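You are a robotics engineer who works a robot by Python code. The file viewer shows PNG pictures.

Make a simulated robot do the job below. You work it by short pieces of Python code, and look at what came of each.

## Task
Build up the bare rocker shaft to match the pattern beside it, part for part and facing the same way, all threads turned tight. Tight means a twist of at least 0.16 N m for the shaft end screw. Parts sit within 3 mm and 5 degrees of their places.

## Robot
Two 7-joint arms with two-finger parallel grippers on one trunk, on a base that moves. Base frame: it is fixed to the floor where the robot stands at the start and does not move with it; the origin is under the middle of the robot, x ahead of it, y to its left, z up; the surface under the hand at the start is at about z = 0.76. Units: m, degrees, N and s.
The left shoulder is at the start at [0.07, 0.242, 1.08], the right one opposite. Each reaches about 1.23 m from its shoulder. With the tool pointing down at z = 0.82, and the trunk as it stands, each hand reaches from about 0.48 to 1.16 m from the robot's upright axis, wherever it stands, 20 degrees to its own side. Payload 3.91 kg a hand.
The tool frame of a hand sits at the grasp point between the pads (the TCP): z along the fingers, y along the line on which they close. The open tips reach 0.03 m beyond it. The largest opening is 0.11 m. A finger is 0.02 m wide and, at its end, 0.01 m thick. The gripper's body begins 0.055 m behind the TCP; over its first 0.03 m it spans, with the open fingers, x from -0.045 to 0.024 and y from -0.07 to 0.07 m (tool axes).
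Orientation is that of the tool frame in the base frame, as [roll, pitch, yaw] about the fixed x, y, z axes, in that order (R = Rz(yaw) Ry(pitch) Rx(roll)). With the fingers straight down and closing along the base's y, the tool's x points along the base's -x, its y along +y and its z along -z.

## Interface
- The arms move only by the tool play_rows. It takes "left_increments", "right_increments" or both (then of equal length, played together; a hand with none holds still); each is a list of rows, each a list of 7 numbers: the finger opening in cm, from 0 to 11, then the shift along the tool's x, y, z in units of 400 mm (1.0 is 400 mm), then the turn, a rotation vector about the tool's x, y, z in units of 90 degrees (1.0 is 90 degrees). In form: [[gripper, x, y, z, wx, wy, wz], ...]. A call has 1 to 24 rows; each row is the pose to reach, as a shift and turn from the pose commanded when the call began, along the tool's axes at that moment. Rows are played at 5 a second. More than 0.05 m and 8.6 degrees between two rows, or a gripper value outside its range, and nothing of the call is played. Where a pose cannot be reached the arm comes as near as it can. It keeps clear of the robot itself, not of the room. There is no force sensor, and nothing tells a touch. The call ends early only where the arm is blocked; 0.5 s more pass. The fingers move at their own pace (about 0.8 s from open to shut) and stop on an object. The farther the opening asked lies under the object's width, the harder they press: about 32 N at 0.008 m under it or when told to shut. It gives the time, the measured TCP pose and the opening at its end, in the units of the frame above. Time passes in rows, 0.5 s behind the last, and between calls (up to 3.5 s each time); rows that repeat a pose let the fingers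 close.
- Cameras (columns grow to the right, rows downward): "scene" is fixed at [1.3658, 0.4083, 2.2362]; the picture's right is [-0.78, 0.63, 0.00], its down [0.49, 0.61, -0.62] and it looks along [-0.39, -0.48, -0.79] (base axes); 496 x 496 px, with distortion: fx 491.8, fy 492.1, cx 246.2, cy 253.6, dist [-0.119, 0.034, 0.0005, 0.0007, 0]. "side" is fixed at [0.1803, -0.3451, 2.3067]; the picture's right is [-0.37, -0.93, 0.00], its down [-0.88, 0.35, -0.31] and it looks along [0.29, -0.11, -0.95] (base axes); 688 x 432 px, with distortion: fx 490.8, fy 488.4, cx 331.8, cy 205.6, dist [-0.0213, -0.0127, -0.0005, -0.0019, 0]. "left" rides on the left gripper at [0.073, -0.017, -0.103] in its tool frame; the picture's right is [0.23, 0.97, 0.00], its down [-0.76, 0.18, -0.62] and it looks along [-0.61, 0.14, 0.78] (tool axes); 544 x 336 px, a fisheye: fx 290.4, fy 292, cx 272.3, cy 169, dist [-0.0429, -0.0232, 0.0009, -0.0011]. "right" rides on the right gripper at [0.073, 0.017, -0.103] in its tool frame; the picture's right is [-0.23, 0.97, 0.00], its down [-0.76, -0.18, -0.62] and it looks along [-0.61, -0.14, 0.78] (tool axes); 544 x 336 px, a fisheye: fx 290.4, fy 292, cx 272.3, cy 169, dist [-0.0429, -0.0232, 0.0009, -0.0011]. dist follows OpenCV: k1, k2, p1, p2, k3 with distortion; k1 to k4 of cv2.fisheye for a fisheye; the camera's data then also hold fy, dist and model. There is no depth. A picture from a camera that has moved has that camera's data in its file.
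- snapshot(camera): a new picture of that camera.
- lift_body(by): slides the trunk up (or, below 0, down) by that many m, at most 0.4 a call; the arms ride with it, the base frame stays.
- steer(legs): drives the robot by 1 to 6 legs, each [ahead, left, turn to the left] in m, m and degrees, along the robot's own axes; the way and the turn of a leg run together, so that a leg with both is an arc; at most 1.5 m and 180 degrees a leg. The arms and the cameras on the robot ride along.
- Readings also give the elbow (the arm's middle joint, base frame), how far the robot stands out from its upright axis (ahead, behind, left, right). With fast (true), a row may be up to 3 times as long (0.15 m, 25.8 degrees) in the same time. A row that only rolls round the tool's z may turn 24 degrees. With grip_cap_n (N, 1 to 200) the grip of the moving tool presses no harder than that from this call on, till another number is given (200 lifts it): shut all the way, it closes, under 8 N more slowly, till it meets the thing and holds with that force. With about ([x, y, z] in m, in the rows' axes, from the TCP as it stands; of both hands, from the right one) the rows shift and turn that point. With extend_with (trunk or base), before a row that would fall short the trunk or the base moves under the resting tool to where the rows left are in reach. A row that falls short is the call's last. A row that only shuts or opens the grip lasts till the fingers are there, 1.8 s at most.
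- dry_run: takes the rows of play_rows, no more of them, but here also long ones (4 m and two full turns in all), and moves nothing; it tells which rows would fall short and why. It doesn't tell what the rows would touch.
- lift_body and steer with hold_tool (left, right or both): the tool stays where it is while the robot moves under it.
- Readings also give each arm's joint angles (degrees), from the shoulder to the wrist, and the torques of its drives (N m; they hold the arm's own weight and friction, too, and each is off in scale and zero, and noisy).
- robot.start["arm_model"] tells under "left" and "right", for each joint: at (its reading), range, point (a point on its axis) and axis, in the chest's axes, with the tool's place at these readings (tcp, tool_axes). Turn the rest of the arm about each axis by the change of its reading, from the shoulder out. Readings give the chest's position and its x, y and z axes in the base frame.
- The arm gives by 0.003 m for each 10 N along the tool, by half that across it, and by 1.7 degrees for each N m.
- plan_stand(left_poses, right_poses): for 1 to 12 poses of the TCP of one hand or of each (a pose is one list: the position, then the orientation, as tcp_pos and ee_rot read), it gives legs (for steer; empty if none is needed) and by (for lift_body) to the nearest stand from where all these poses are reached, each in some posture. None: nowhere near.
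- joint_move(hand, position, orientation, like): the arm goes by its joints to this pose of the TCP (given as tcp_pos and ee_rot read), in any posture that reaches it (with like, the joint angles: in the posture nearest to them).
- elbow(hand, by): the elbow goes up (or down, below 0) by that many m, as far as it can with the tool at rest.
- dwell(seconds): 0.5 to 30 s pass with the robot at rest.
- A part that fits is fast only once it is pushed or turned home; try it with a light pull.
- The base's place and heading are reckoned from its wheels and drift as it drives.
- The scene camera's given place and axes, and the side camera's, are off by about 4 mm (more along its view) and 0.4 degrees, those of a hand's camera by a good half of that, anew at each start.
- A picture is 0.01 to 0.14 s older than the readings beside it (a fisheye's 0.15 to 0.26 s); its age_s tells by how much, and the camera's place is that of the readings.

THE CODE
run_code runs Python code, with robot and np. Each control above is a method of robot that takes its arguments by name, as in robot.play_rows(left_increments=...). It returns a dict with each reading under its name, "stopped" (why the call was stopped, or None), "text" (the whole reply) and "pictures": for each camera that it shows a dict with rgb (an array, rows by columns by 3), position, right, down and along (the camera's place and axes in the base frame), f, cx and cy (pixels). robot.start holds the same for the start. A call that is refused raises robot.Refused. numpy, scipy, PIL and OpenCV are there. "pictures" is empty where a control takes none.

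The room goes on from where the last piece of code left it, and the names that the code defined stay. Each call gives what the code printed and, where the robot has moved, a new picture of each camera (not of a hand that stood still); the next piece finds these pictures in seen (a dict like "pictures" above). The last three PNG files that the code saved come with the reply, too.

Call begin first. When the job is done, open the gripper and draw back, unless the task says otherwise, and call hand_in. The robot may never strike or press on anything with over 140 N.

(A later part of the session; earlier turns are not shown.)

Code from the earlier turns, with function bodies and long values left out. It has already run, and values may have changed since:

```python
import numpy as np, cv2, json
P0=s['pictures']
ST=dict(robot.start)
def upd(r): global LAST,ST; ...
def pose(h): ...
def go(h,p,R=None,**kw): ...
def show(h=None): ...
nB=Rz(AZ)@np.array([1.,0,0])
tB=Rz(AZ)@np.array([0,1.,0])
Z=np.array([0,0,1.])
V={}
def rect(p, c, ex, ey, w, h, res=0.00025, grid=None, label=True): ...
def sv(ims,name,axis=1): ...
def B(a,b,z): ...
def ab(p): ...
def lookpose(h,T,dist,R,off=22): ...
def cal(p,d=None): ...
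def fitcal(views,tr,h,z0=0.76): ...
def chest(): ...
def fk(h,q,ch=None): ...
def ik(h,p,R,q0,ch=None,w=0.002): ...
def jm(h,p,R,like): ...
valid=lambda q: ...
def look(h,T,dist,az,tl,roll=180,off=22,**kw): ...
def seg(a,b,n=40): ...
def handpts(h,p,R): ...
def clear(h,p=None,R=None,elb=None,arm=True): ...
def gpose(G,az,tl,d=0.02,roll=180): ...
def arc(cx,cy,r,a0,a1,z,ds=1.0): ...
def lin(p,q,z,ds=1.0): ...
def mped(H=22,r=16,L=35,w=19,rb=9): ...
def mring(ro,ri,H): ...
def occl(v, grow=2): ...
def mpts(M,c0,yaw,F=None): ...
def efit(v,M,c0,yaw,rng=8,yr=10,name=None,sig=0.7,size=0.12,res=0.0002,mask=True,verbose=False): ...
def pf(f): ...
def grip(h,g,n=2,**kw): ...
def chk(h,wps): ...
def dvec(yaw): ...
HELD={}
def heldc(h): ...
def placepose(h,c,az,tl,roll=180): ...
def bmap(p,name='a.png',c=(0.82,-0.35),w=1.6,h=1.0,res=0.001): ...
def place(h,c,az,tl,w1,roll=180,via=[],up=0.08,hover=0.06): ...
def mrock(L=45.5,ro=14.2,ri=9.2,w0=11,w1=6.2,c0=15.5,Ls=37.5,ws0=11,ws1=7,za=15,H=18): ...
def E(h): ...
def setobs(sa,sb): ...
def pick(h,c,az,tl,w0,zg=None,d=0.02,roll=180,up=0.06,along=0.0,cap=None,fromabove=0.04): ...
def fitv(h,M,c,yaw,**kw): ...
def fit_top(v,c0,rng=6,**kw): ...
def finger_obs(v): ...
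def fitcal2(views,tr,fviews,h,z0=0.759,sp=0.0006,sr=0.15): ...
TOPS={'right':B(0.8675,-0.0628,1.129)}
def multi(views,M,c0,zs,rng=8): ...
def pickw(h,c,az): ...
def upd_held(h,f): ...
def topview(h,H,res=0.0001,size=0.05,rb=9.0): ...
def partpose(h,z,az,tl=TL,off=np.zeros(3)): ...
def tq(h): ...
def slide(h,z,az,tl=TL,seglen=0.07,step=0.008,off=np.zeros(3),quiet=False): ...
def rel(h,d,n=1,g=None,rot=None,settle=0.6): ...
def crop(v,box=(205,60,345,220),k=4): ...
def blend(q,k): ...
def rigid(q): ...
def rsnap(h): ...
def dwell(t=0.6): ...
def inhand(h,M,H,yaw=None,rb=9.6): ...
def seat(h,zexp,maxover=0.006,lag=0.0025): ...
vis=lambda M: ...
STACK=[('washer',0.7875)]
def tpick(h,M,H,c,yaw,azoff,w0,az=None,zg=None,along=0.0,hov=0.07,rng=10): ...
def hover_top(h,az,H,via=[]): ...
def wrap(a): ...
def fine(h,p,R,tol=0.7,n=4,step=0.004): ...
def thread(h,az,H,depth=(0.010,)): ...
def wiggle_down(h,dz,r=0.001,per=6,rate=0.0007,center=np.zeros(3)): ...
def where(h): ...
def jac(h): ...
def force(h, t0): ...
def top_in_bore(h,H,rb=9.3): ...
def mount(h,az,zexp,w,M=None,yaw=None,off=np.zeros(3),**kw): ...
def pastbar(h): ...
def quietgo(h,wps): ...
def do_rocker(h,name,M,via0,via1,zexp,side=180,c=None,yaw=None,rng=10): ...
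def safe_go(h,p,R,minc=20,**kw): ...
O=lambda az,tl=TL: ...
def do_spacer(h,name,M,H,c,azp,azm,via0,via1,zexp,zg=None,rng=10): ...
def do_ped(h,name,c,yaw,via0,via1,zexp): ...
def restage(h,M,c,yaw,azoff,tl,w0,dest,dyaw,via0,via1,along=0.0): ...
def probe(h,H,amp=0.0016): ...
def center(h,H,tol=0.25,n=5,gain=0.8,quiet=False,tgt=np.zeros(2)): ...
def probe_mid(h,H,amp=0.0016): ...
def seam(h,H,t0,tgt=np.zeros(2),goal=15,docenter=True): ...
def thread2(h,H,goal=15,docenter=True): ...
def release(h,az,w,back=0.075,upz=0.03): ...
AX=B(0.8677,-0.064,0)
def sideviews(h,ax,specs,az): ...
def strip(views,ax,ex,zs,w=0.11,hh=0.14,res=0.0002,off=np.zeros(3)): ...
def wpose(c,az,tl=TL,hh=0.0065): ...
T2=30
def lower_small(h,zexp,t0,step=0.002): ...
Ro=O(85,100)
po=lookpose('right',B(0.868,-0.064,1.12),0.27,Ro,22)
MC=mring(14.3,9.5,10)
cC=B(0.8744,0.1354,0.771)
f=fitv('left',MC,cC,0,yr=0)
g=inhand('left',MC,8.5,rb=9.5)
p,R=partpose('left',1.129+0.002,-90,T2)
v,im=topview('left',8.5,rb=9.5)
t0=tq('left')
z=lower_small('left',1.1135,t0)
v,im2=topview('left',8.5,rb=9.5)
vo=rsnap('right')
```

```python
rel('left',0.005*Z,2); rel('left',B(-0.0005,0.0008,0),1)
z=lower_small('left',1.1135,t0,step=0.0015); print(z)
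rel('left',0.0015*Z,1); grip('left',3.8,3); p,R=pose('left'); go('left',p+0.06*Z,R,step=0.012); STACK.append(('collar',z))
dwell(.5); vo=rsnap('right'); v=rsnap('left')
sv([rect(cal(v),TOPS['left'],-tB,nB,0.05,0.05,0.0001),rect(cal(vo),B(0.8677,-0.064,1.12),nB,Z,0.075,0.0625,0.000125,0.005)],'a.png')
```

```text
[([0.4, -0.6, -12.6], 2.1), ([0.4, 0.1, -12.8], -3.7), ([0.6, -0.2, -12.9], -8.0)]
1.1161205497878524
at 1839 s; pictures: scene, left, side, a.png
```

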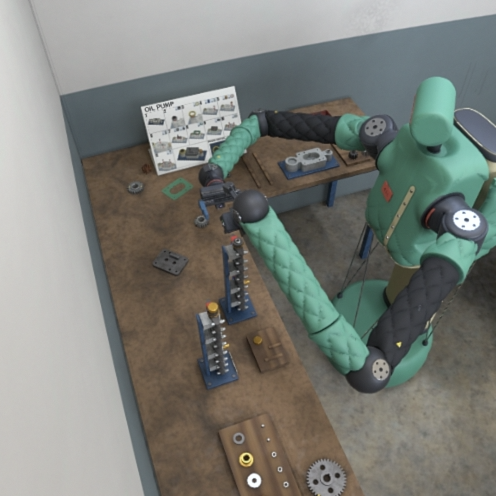

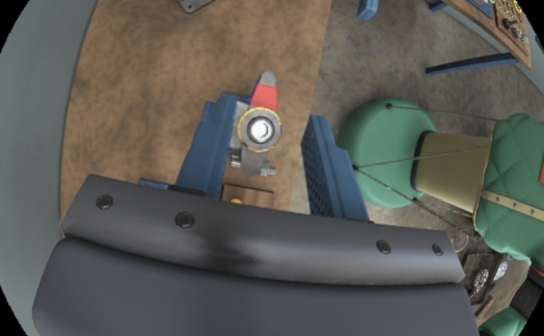

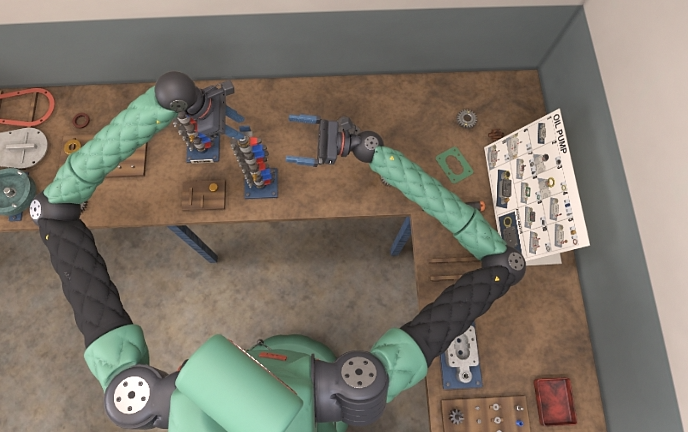

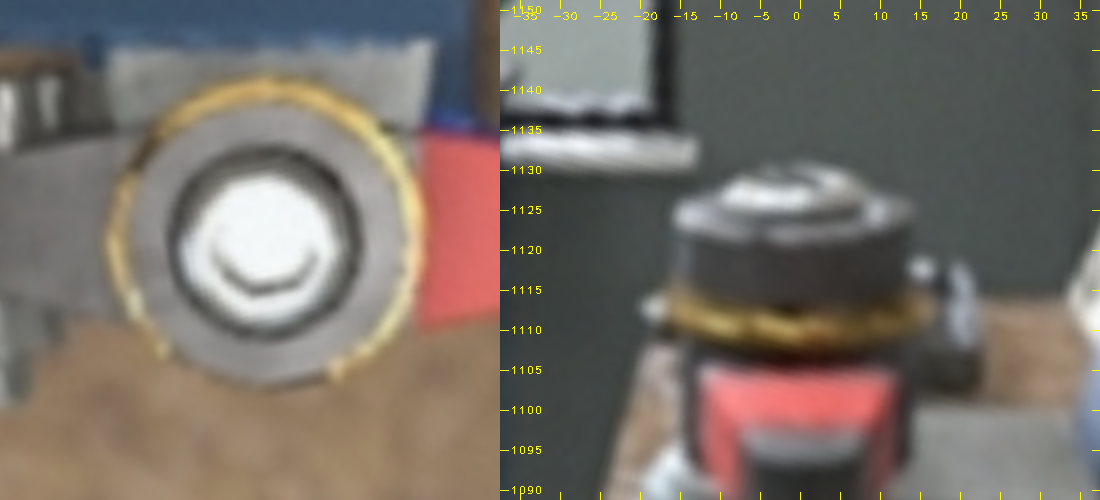

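```python
cS=B(0.861,0.0902,0.7836)
quietgo('left',[(B(0.85,0.10,1.17),O(-90,T2)),(B(0.83,0.19,0.93),O(-80,50))])
VS=[]
for p,az,tl in [(B(0.83,0.17,0.845),-75,78),(B(0.86,0.105,0.85),-90,25),(B(0.84,0.10,0.85),-20,25)]:
    safe_go('left',p,O(az,tl),g=4.4); dwell(.5); VS.append(rsnap('left'))
MS=arc(0,0,12.8,0,360,0)
X,Fs=multi(VS,MS,(0.861,0.0902),[0.782,0.785,0.788],rng=5)
ex=np.cross(dvec(-75),Z)
sv([rect(cal(VS[0]),np.r_[X[:2],0.782],ex,Z,0.0625,0.0625,0.000125,0.005),np.concatenate([f['im'] for f in Fs[:2]],0),cv2.resize(Fs[2]['im'],(500,500))],'a.png'); print(ab(cal(VS[0])['position']))
```

```text
note [0.83  0.17  0.845] {'bench': 51} [20.9, 60.5, -33.2, 112.7, -49.9, 41.1, -72.6] [0.3557 0.6192 0.8866]
note [0.84 0.1  0.85] {} [52.5, 51.6, -59.4, 124.9, -126.9, 84.2, 44.5] [0.5221 0.5592 0.9356]
best z 0.788 0.9 [array([0.8599, 0.0912]), array([0.8609, 0.0908]), array([0.8606, 0.0915])] tri [0.8605 0.0911 0.7877] [array([-0.7, -0. ]), array([0.5, 0.5]), array([0.7, 0.1])]
[0.8239 0.2567 0.9369]
at 1854 s; pictures: scene, left, side, a.png
```

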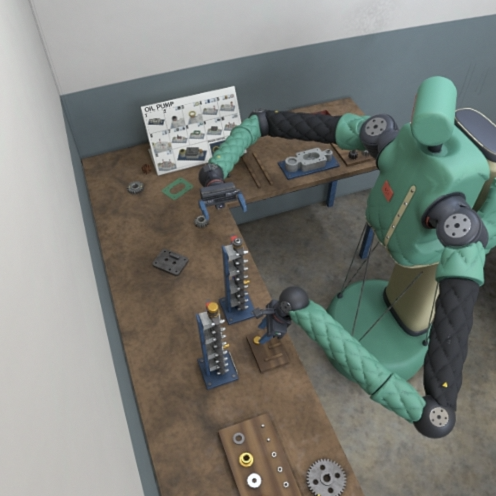

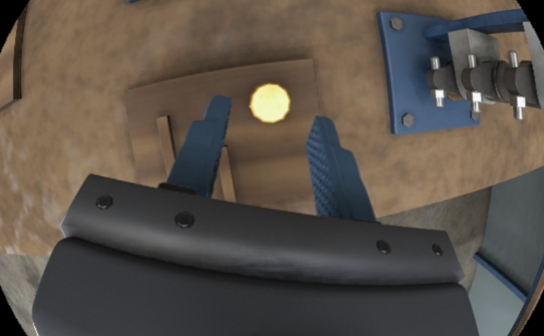

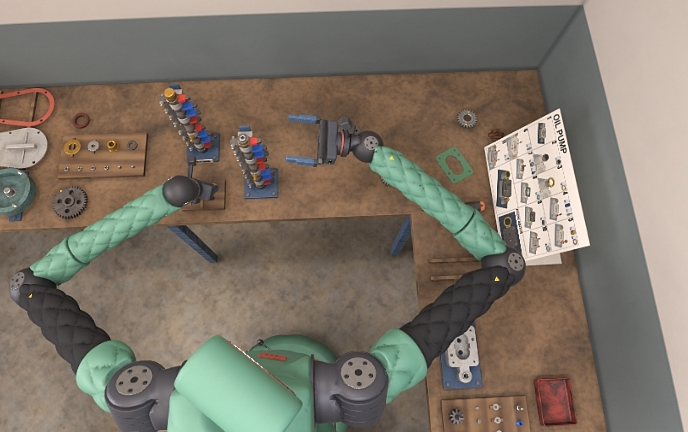

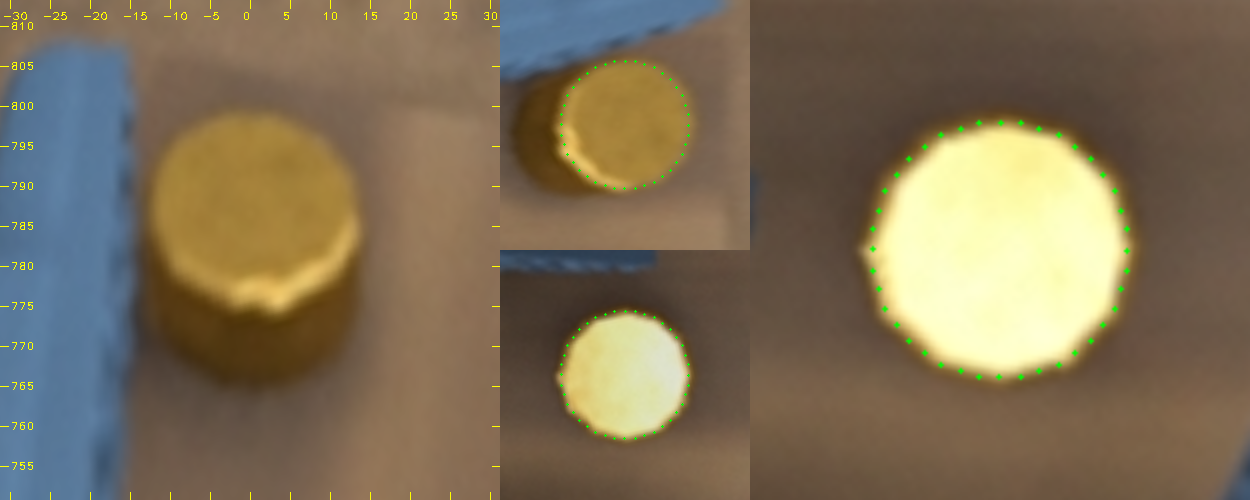

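```python
cS=B(0.8606,0.0912,0.7768)   # underside of the head
R=O(75,0); p=cS+0.032*Z; print(clear('left',p,R,arm=False))
safe_go('left',B(0.83,0.13,0.88),O(20,10)); safe_go('left',p+0.04*Z,R,g=4.0); print(ST['left_joint angles'],E('left'))
MSH=arc(0,0,12.6,0,360,11)
f=fitv('left',MSH,cS,0,yr=0,rng=3); 
cS=(cS+f['c'])/2; p=cS+0.032*Z
fine('left',p+0.013*Z,R,step=0.01); t0=tq('left'); print(fine('left',p,R,tol=0.5,n=5),force('left',t0))
w=grip('left',0,3); rsnap('left'); p1,R1=pose('left'); print(w)
HELD['left']=dict(c=np.array([R.T[0]@(cS-p1),0,R.T[2]@(cS-p1)]),R=R.T); print(HELD['left']['c'])
rel('left',0.02*Z,8); print(force('left',t0)); rel('left',0.05*Z,3)
dwell(.5); v=rsnap('left'); g=efit(v,MSH,heldc('left'),0,yr=0,rng=3,size=0.06,res=0.000125); print(pf(g),ab(g['c']-heldc('left'))*1000)
sv([cv2.resize(f['im'],(480,480)),g['im']],'a.png')
```

```text
{'shaft': 93, 'bar': 92, 'pattern': 63}
[61.2, 44.5, -64.3, 112.5, -106.9, 101.5, 136.9] [0.5876 0.5117 0.9545]
fit ab [0.8619 0.0914 0.7768] yaw 0.0 s 0.62 vis 1.00 moved [1.3 0.2 0. ]
(array([ 0.2, -0.1, -0.2]), 0.13, 5) [ 0.2  1.  -0.3]
0.0261
[0.0002 0.     0.0328]
[ 1.1 -0.1 -0.4]
ab [0.8608 0.0913 0.8475] yaw 0.0 s 0.56 vis 0.65 [-0.2316  0.013   0.    ]
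at 1874 s; pictures: scene, left, side, a.png
```

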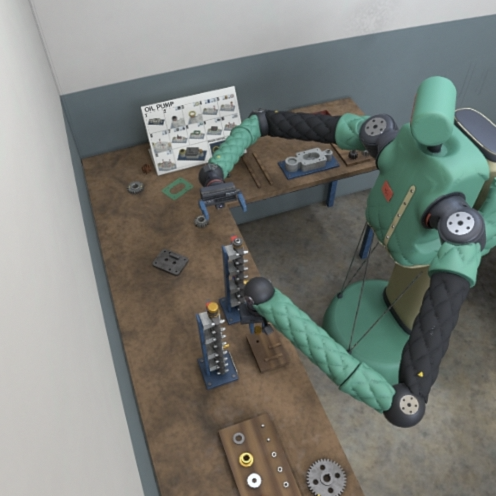

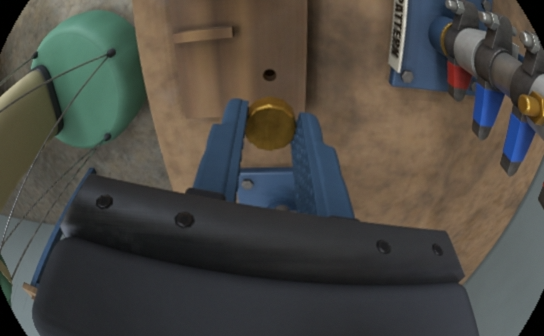

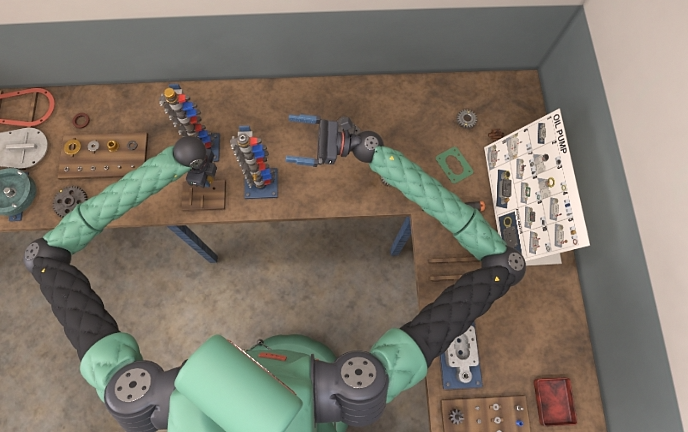

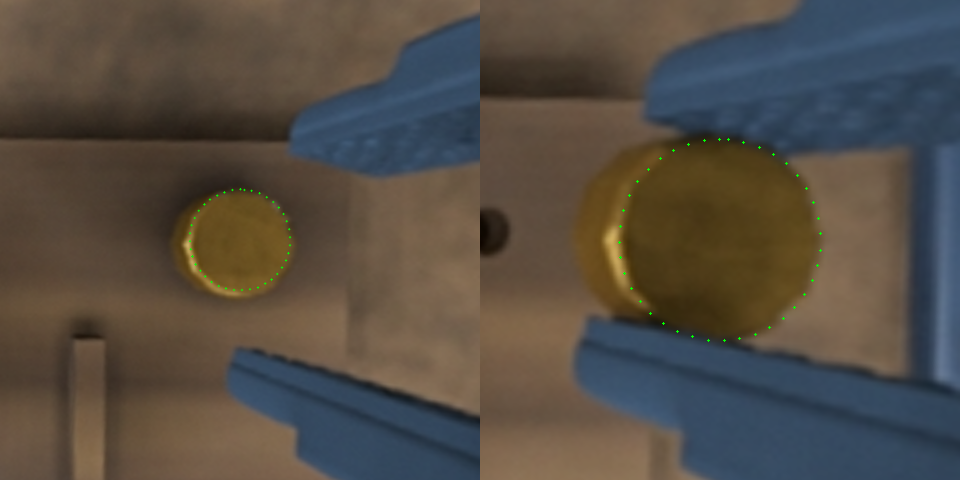

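```python
safe_go('left',B(0.85,0.11,1.05),O(75,0))
r=upd(robot.lift_body(by=0.16,hold_tool='right')); dwell(); print(r['stopped'],ST['chest position'],ab(pose('left')[0]),E('left'),E('right'))
Ro=O(85,103); po=lookpose('right',B(0.868,-0.064,1.135),0.25,Ro,22); print(ab(po)); safe_go('right',po,Ro)
ims=[]; SC=[]
for az in (75,-15,-105):
    p,R=partpose('left',1.129+0.026,az,0)
    if az==75: safe_go('left',p+0.02*Z+0.06*tB,R)
    chk('left',[(p,R)]); print(fine('left',p,R,step=0.02,tol=0.5),ST['left_joint angles']); dwell(.5)
    vo=rsnap('right'); vl=rsnap('left'); SC.append((vo,vl)); print(where('left'))
    im=rect(cal(vo),B(0.8677,-0.064,1.145),nB,Z,0.05,0.06,0.0001,0.005); cv2.line(im,(250,30),(250,600),(0,255,0),1); ims.append(im)
sv(ims,'a.png')
```

```text
None [0.1245, -0.1325, 1.2971] [0.8511 0.1092 1.2069] [0.6063 0.5366 1.2886] [ 0.4744 -0.7422  1.0598]
[ 0.8597 -0.1931  1.126 ]
(array([ 0.1, -0. , -0.6]), 0.1, 2) [89.5, 31.7, -80.5, 107.3, -88.2, 98.9, 151.1]
[ 0.1  0.4 25.6]
(array([0.2, 0.1, 0.1]), 0.21, 4) [88.7, 31.7, -79.6, 107.5, -88.8, 99.2, 61.3]
[ 0.2  0.3 26.1]
(array([ 0.1, -0.4, -0.4]), 0.37, 1) [87.8, 31.4, -78.6, 107.3, -89.1, 100.4, -28.9]
[-0.2 -0.  25.5]
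at 1899 s; pictures: scene, right, left, side, a.png
```

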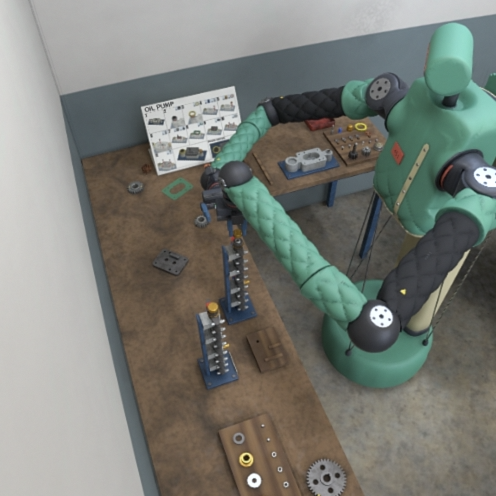

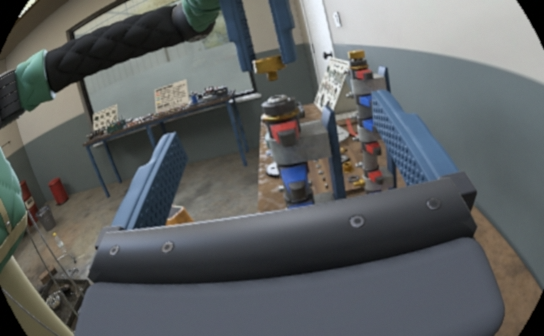

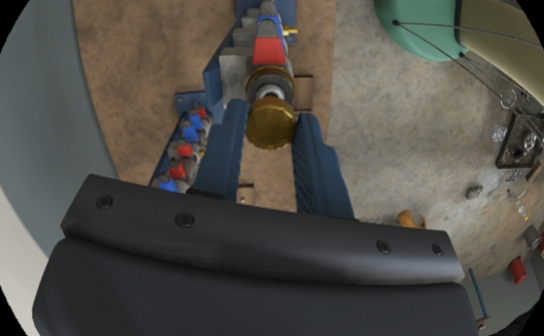

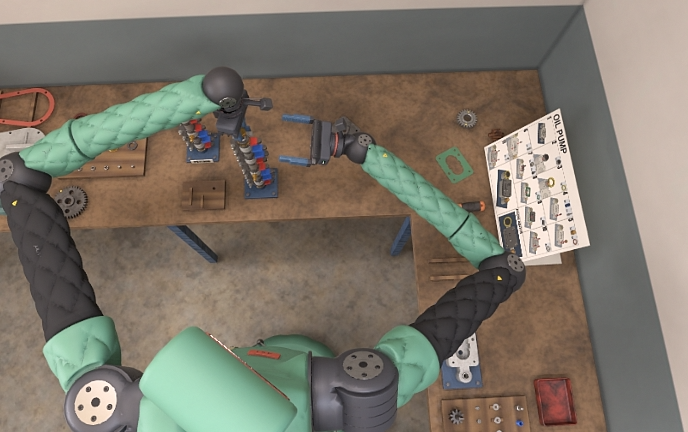

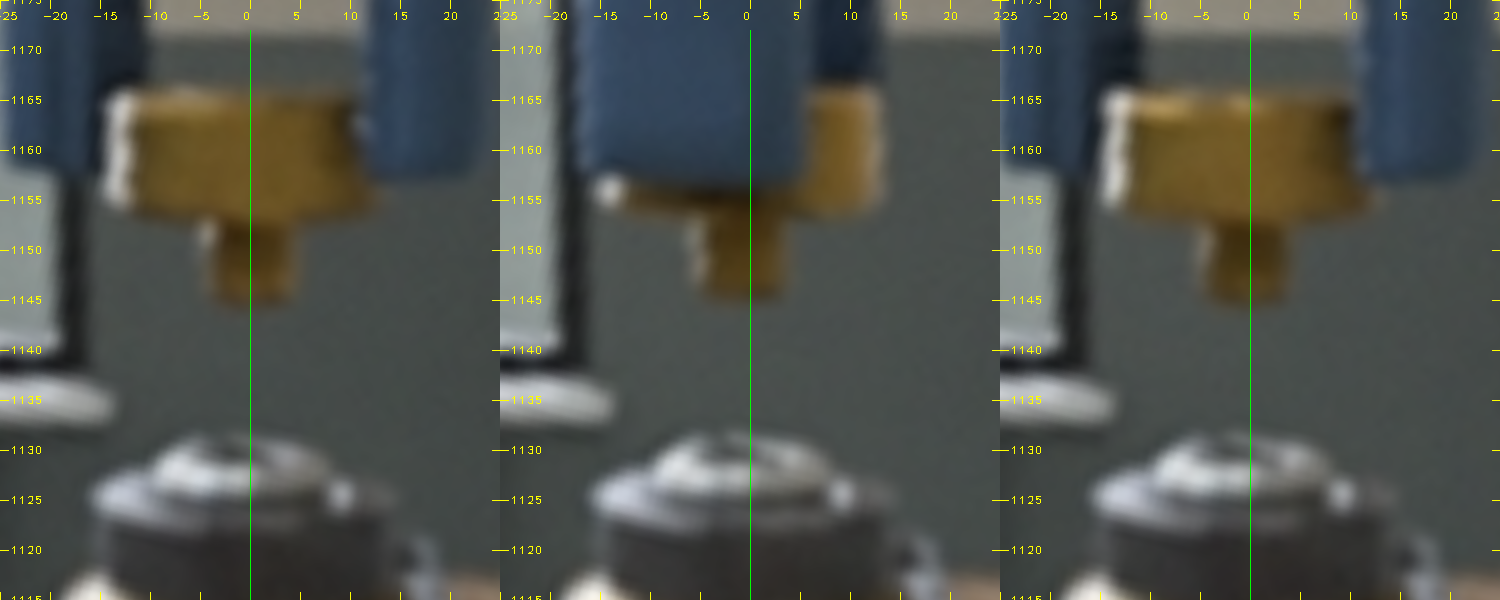

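```python
p,R=partpose('left',1.129+0.026,-15,0); go('left',p,R)
p,R=partpose('left',1.129+0.026,85,0); go('left',p,R)
p,R=partpose('left',1.129+0.012,85,0,off=B(-0.0006,0,0)); print(fine('left',p,R,tol=0.4,n=5),ST['left_joint angles'])
def obs(az,zc=1.134,w=0.04,hh=0.05):
    dwell(.5); vo=rsnap('right'); d=AX-cal(vo)['position']; d[2]=0; d/=np.linalg.norm(d); ex=np.cross(d,Z)
    im=rect(cal(vo),AX+zc*Z,ex,Z,w,hh,0.00008,0.005); print('picture right =',np.round(ab(ex),2)); return im
im1=obs(85)
Ro2=O(15,103); po2=lookpose('right',B(0.868,-0.064,1.135),0.25,Ro2,22); print(ab(po2))
Rm=O(50,103); safe_go('right',lookpose('right',B(0.868,-0.064,1.135),0.28,Rm,22),Rm); safe_go('right',po2,Ro2); print(ST['right_joint angles'],E('right'))
im2=obs(15); sv([im1,im2],'a.png')
```

```text
(array([-0.6,  0.4,  0.8]), 0.16, 5) [88.2, 31.9, -80.5, 107.8, -89.5, 98.3, 161.2]
picture right = [ 1.   -0.01  0.  ]
[ 0.7438 -0.1003  1.126 ]
note [ 0.7699 -0.1891  1.1307] {} [21.4, 51.0, -40.8, 134.2, -21.6, -9.9, -106.5] [ 0.3693 -0.7317  0.9802]
STOPPED stopped in row 5 (right hand): the arm was blocked; the commanded pose is now the measured one
short 0.0440688182602266 time: 1918.0
left_tcp_pos: [0.8, -0.3391, 1.1745]
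left_ee_rot: [179.9, 0.0, 66.4]
left_grip_width: 0.0261
left_joint angles: [88.2, 31.8, -80.5, 107.6, -89.5, 98.3, 161.1]
left_joint torques: [38.32, -1.54, 13.27, -3.64, -0.48, -0.46, 0.2]
left_elbow: [0.7922, 0.163, 1.2961]
right_tcp_pos: [0.6698, -0.3776, 1.127]
right_ee_rot: [1.5, -77.0, -169.6]
right_grip_width: 0.1099
right_joint angles: [19.4, 39.7, -45.5, 138.6, -32.8, -36.3, -113.8]
right_joint torques: [21.13, 10.2, 11.32, 13.38, -0.23, 0.29, -0.32]
right_elbow: [0.1515, -0.741, 0.9045]
right joints allow a turn about the tool's z of: [190.0, -120.0]
trunk travel left (down, up): [-0.75, 0.19]
robot x, y, heading: [0.1166, -0.1291, -19.0]
stands out: [0.776, 0.27, 0.577, 0.665]
chest position: [0.123, -0.133, 1.3047]
chest axes: [[0.945, -0.327, -0.0083], [0.327, 0.945, 0.0008], [0.0076, -0.0035, 1.0]]
stopped in row 5 (right hand): the arm was blocked; the commanded pose is now the measured one
Traceback (most recent call last):
  File "code107", line 10, in <module>
    Rm=O(50,103); safe_go('right',lookpose('right',B(0.868,-0.064,1.135),0.28,Rm,22),Rm); safe_go('right',po2,Ro2); print(ST['right_joint angles'],E('right'))
                                                                                          ~~~~~~~^^^^^^^^^^^^^^^^^
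  File "code77", line 42, in safe_go
    e=go(h,p,R,**kw); c=clear(h)
  File "code3", line 48, in go
    def go(h,p,R=None,**kw): return gow(h,[(p,R)],**kw)
                                    ~~~^^^^^^^^^^^^^^^^
  File "code13", line 12, in gow
    print('short',e,r['text']); raise RuntimeError('short')
                                ^^^^^^^^^^^^^^^^^^^^^^^^^^^
RuntimeError: short
at 1919 s; pictures: scene, right, left, side
```

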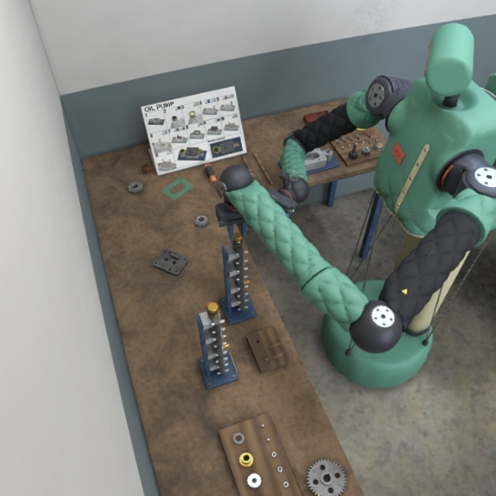

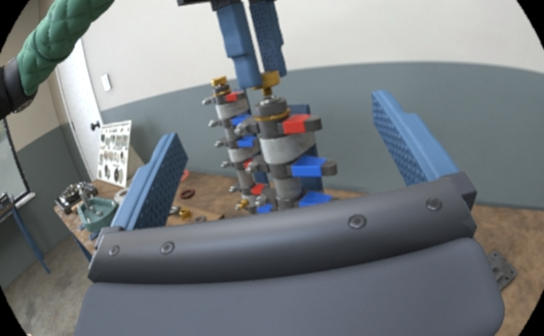

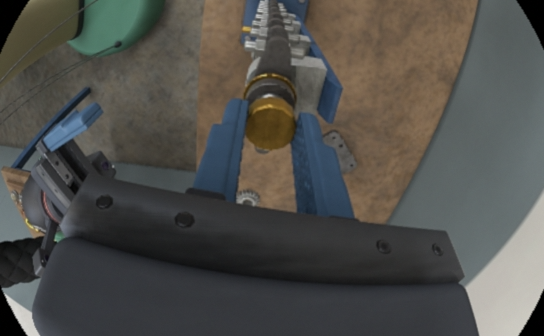

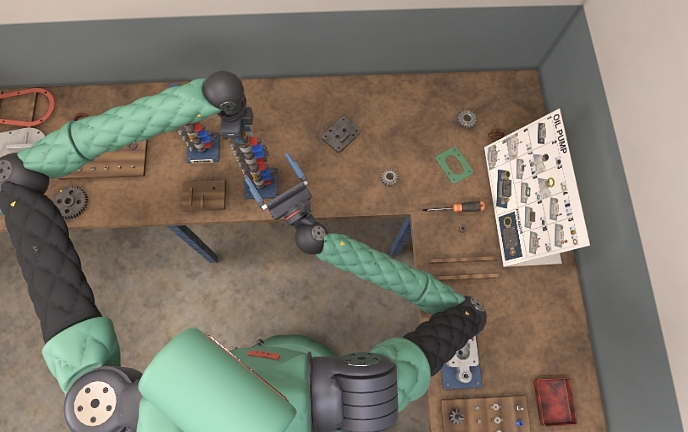

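```python
from PIL import Image
s1=robot.snapshot(camera='side'); s2=robot.snapshot(camera='scene')
print(s1.keys())
a=s1['pictures']['side']['rgb']; b=s2['pictures']['scene']['rgb']
print(type(V['side2']), type(P0))
try:
    old=V['side2']['rgb']; olds=V['scene2']['rgb']
except Exception as e:
    print(e)
Image.fromarray(np.vstack([old,a]).astype(np.uint8)).resize((688*2,432*4),Image.LANCZOS).save('a.png')
Image.fromarray(np.hstack([olds,b]).astype(np.uint8)).resize((496*4,496*2),Image.LANCZOS).save('b.png')
show()
```

```text
dict_keys(['stopped', 'text', 'taken', 'pictures'])
<class 'dict'> <class 'dict'>
left [0.8004, -0.3391, 1.1741] [179.9, 0.1, 66.4] w 0.0261 q [88.2, 31.8, -80.5, 107.5, -89.5, 98.3, 161.1] elb [0.7922, 0.163, 1.2961]
right [0.6702, -0.3775, 1.127] [1.5, -77.0, -169.5] w 0.1099 q [19.4, 39.7, -45.5, 138.6, -32.8, -36.3, -113.8] elb [0.1515, -0.741, 0.9045]
at 1919 s; pictures: a.png, b.png
```

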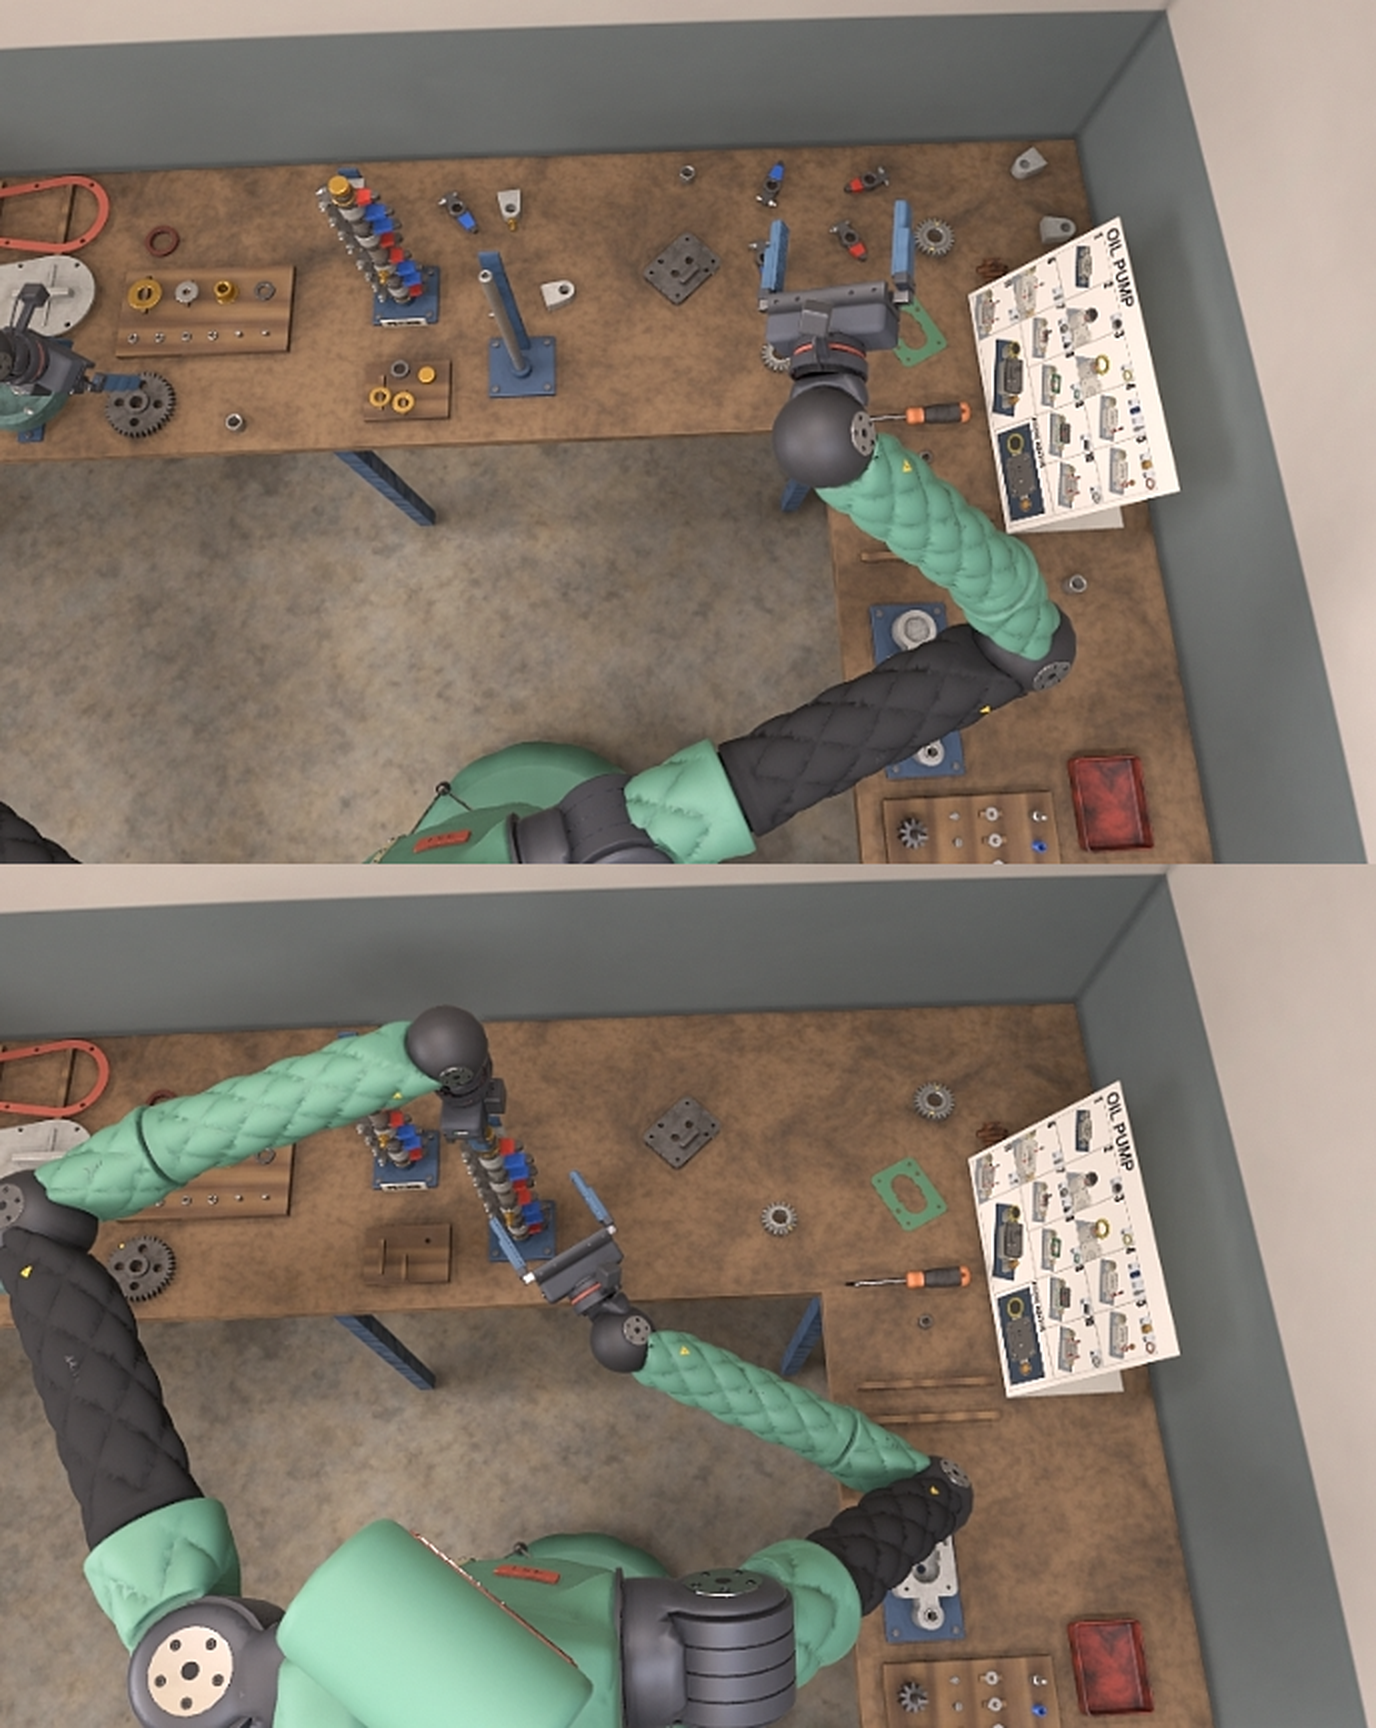

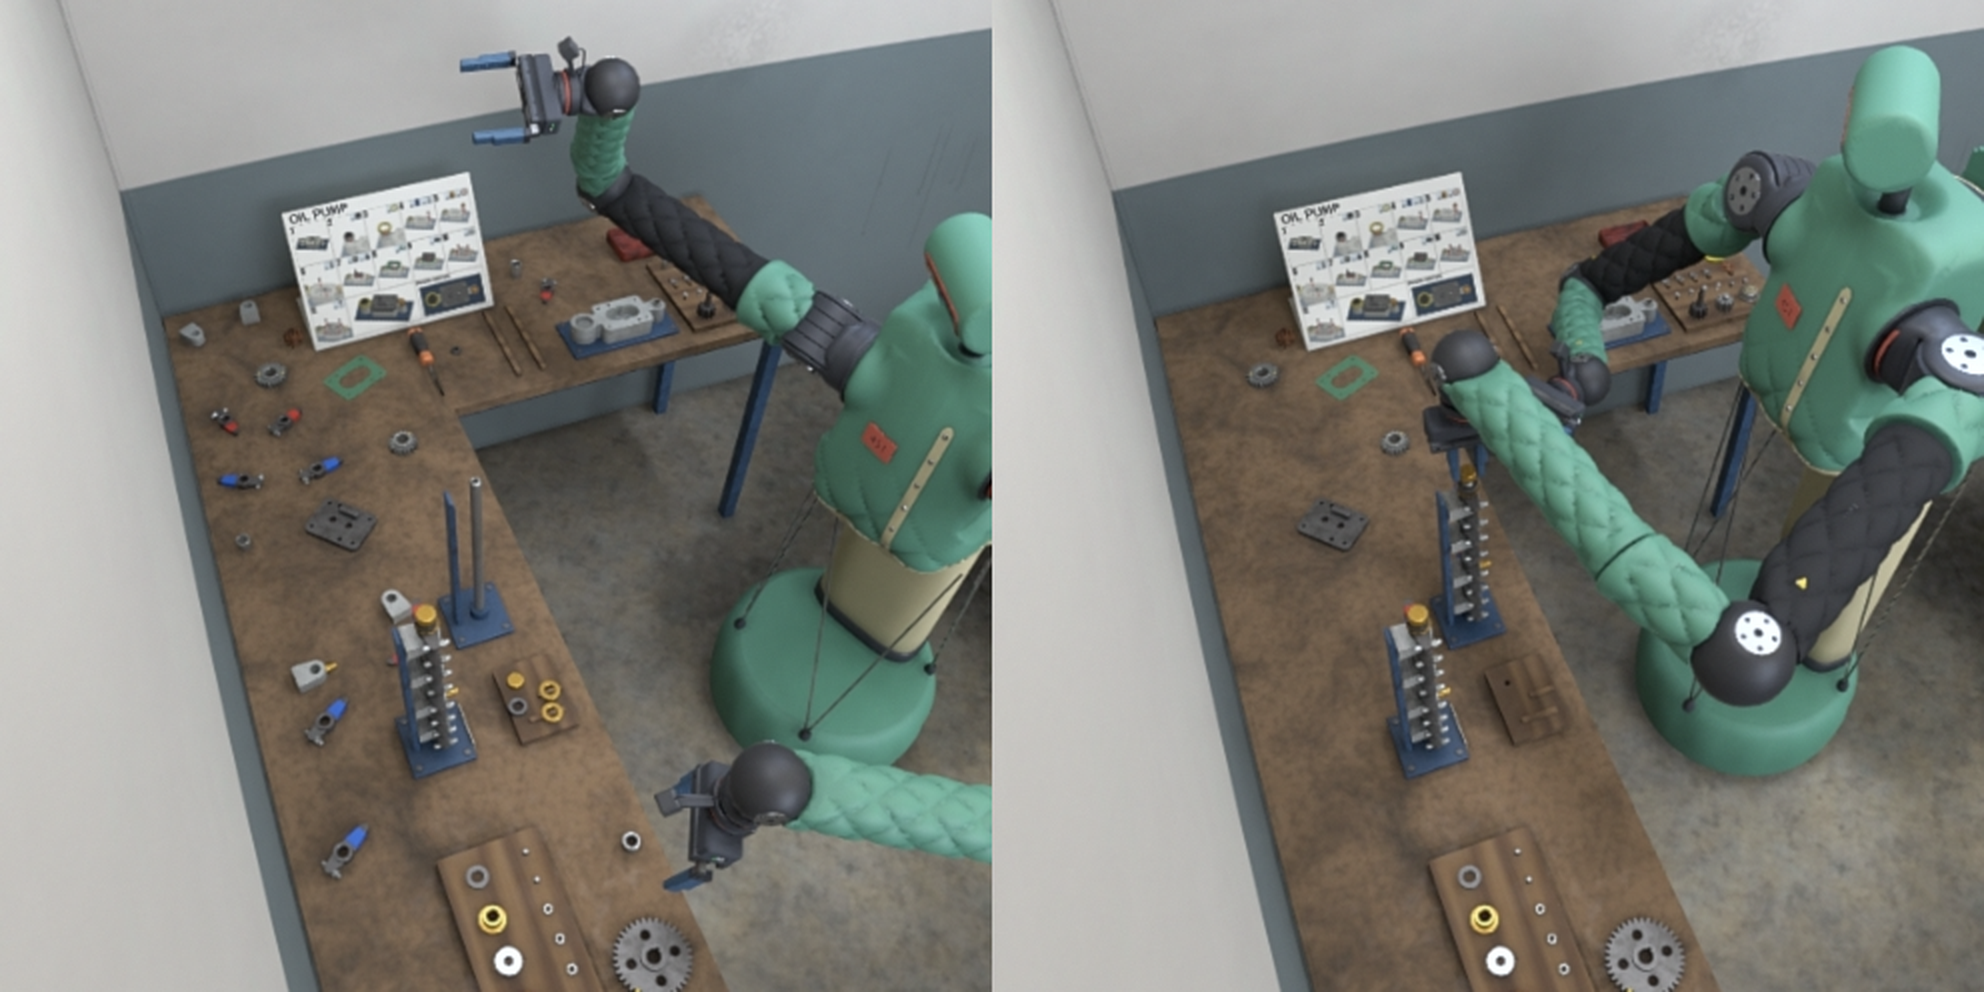

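```python
import inspect
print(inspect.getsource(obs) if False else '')
im2=obs(0)
sv([im1,im2],'a.png')
print(tq('right'))
r=robot.elbow(hand='right',by=0.12); print(r['text'][:600]); upd(r)
show(); print(E('right'))
```

```text
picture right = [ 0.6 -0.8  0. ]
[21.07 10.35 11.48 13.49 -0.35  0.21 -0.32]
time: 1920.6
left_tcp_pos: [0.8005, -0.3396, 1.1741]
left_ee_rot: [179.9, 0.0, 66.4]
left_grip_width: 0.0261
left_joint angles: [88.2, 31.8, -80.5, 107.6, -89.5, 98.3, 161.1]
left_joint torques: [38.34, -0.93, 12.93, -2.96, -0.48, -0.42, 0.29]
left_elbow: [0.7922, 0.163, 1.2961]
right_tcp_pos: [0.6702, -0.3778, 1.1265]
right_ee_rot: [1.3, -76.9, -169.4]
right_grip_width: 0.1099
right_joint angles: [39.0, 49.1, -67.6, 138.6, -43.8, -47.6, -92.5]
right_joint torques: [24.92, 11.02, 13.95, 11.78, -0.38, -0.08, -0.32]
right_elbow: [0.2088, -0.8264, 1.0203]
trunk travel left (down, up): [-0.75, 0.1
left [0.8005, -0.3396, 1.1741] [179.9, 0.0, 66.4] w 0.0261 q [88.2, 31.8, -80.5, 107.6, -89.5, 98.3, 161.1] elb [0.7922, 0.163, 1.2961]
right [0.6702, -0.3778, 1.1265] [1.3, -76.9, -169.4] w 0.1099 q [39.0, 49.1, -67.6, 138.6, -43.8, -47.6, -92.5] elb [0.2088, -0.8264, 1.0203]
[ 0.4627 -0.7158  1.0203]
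at 1921 s; pictures: scene, side, a.png
```

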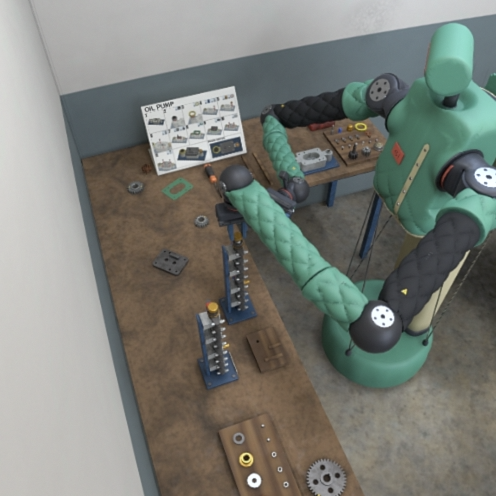

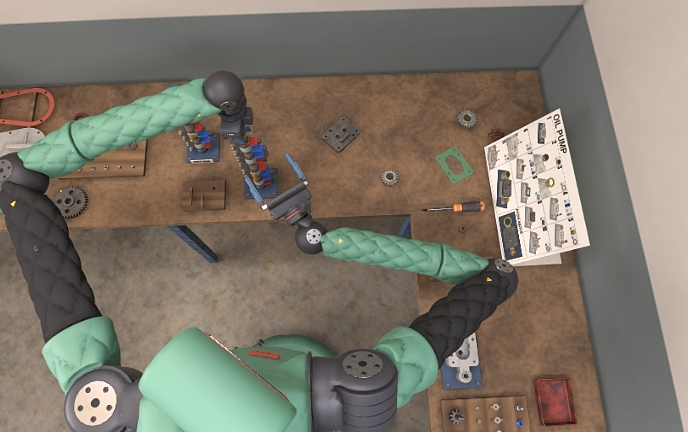

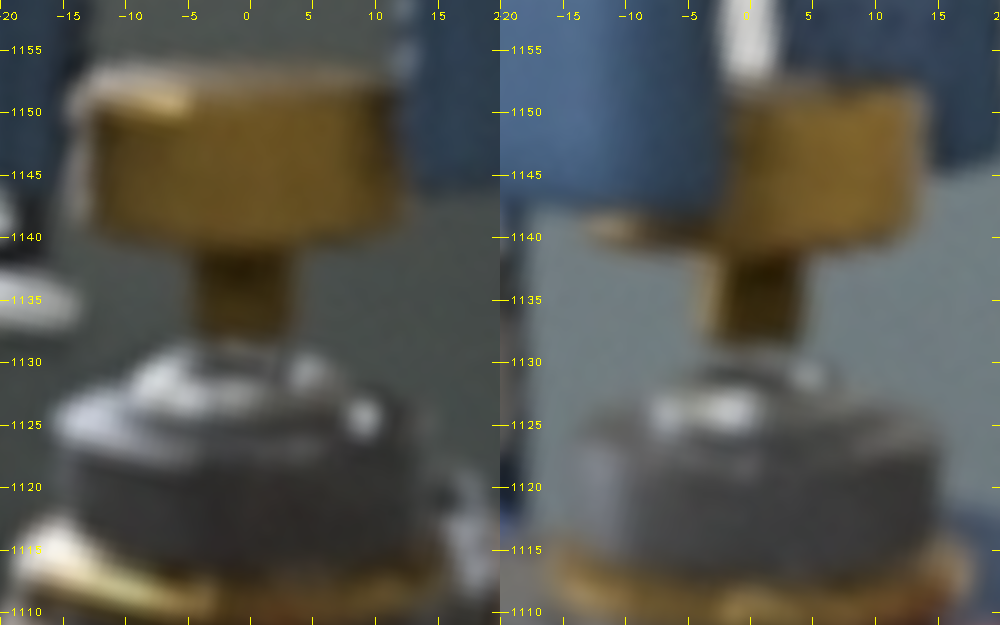

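```python
r=robot.elbow(hand='right',by=0.12); upd(r); print(E('right'))
dwell(0.6)
t0=tq('left'); print(t0, where('left'))
ims=[obs(0)]
for k in range(3):
    rel('left',[0,0,-0.002],2)
    dwell(0.5)
    print(k,where('left'),force('left',t0))
    f=force('left',t0)
    if abs(f[2])>5: break
ims.append(obs(0))
sv(ims,'a.png')
```

```text
[ 0.5386 -0.7327  1.1395]
[38.76 -1.47 13.46 -3.58 -0.32 -0.38  0.23] [-1.2  0.3 12.8]
picture right = [ 0.6 -0.8  0. ]
0 [-0.2  0.6 10.8] [-0.4 -0.5 -0.4]
1 [-0.5  1.1  8.3] [-0.4  1.  -0.2]
2 [-0.5  0.6  6.9] [-3.4  2.6 -1.8]
picture right = [ 0.6 -0.8  0. ]
at 1929 s; pictures: scene, left, side, a.png
```

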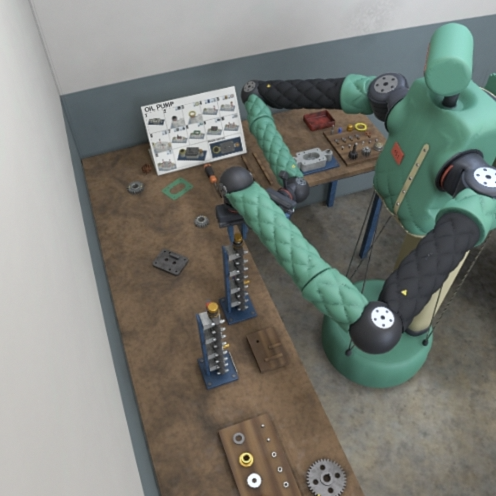

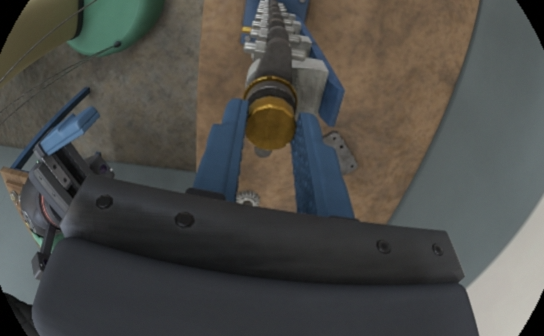

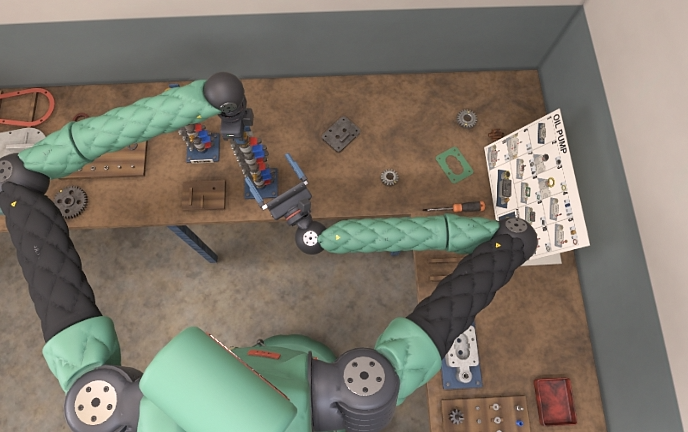

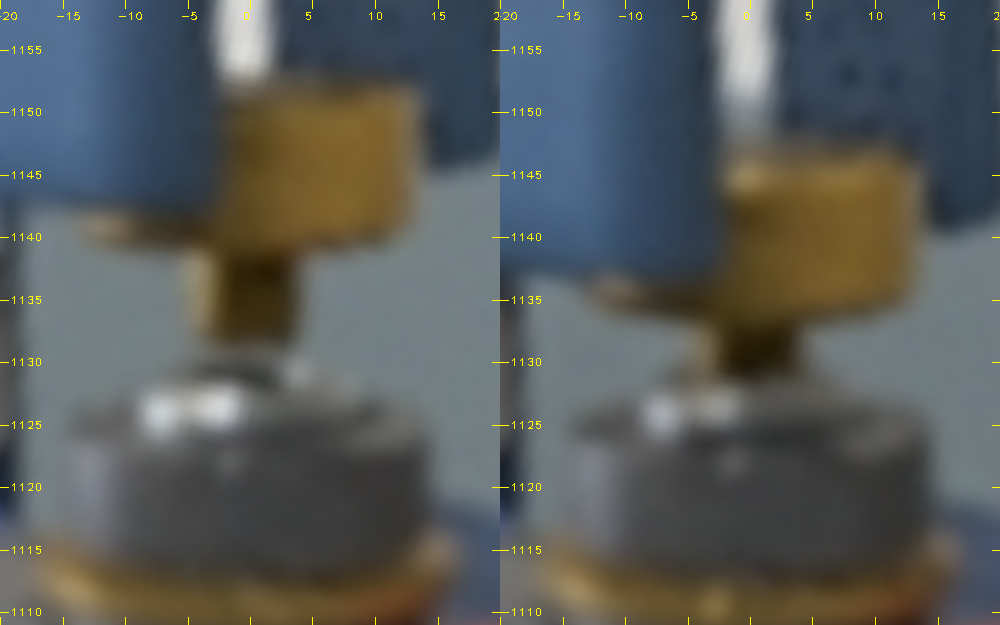

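```python
for k in range(5):
    rel('left',[0,0,-0.001],2)
    dwell(0.5)
    f=force('left',t0)
    print(k,where('left'),f, tq('left')-t0)
    if abs(f[2])>5: break
ims.append(obs(0))
sv(ims[-2:],'a.png')
```

```text
0 [-0.5  0.7  6.9] [-1.6  2.4 -3.5] [-2.18  1.09 -2.43  0.64  0.06  0.56  0.04]
1 [-0.3  0.7  6.9] [-2.9 -1.8 -5.4] [-3.37 -2.09 -3.45  1.94  0.38 -0.06  0.05]
picture right = [ 0.59 -0.8   0.  ]
at 1933 s; pictures: scene, side, a.png
```

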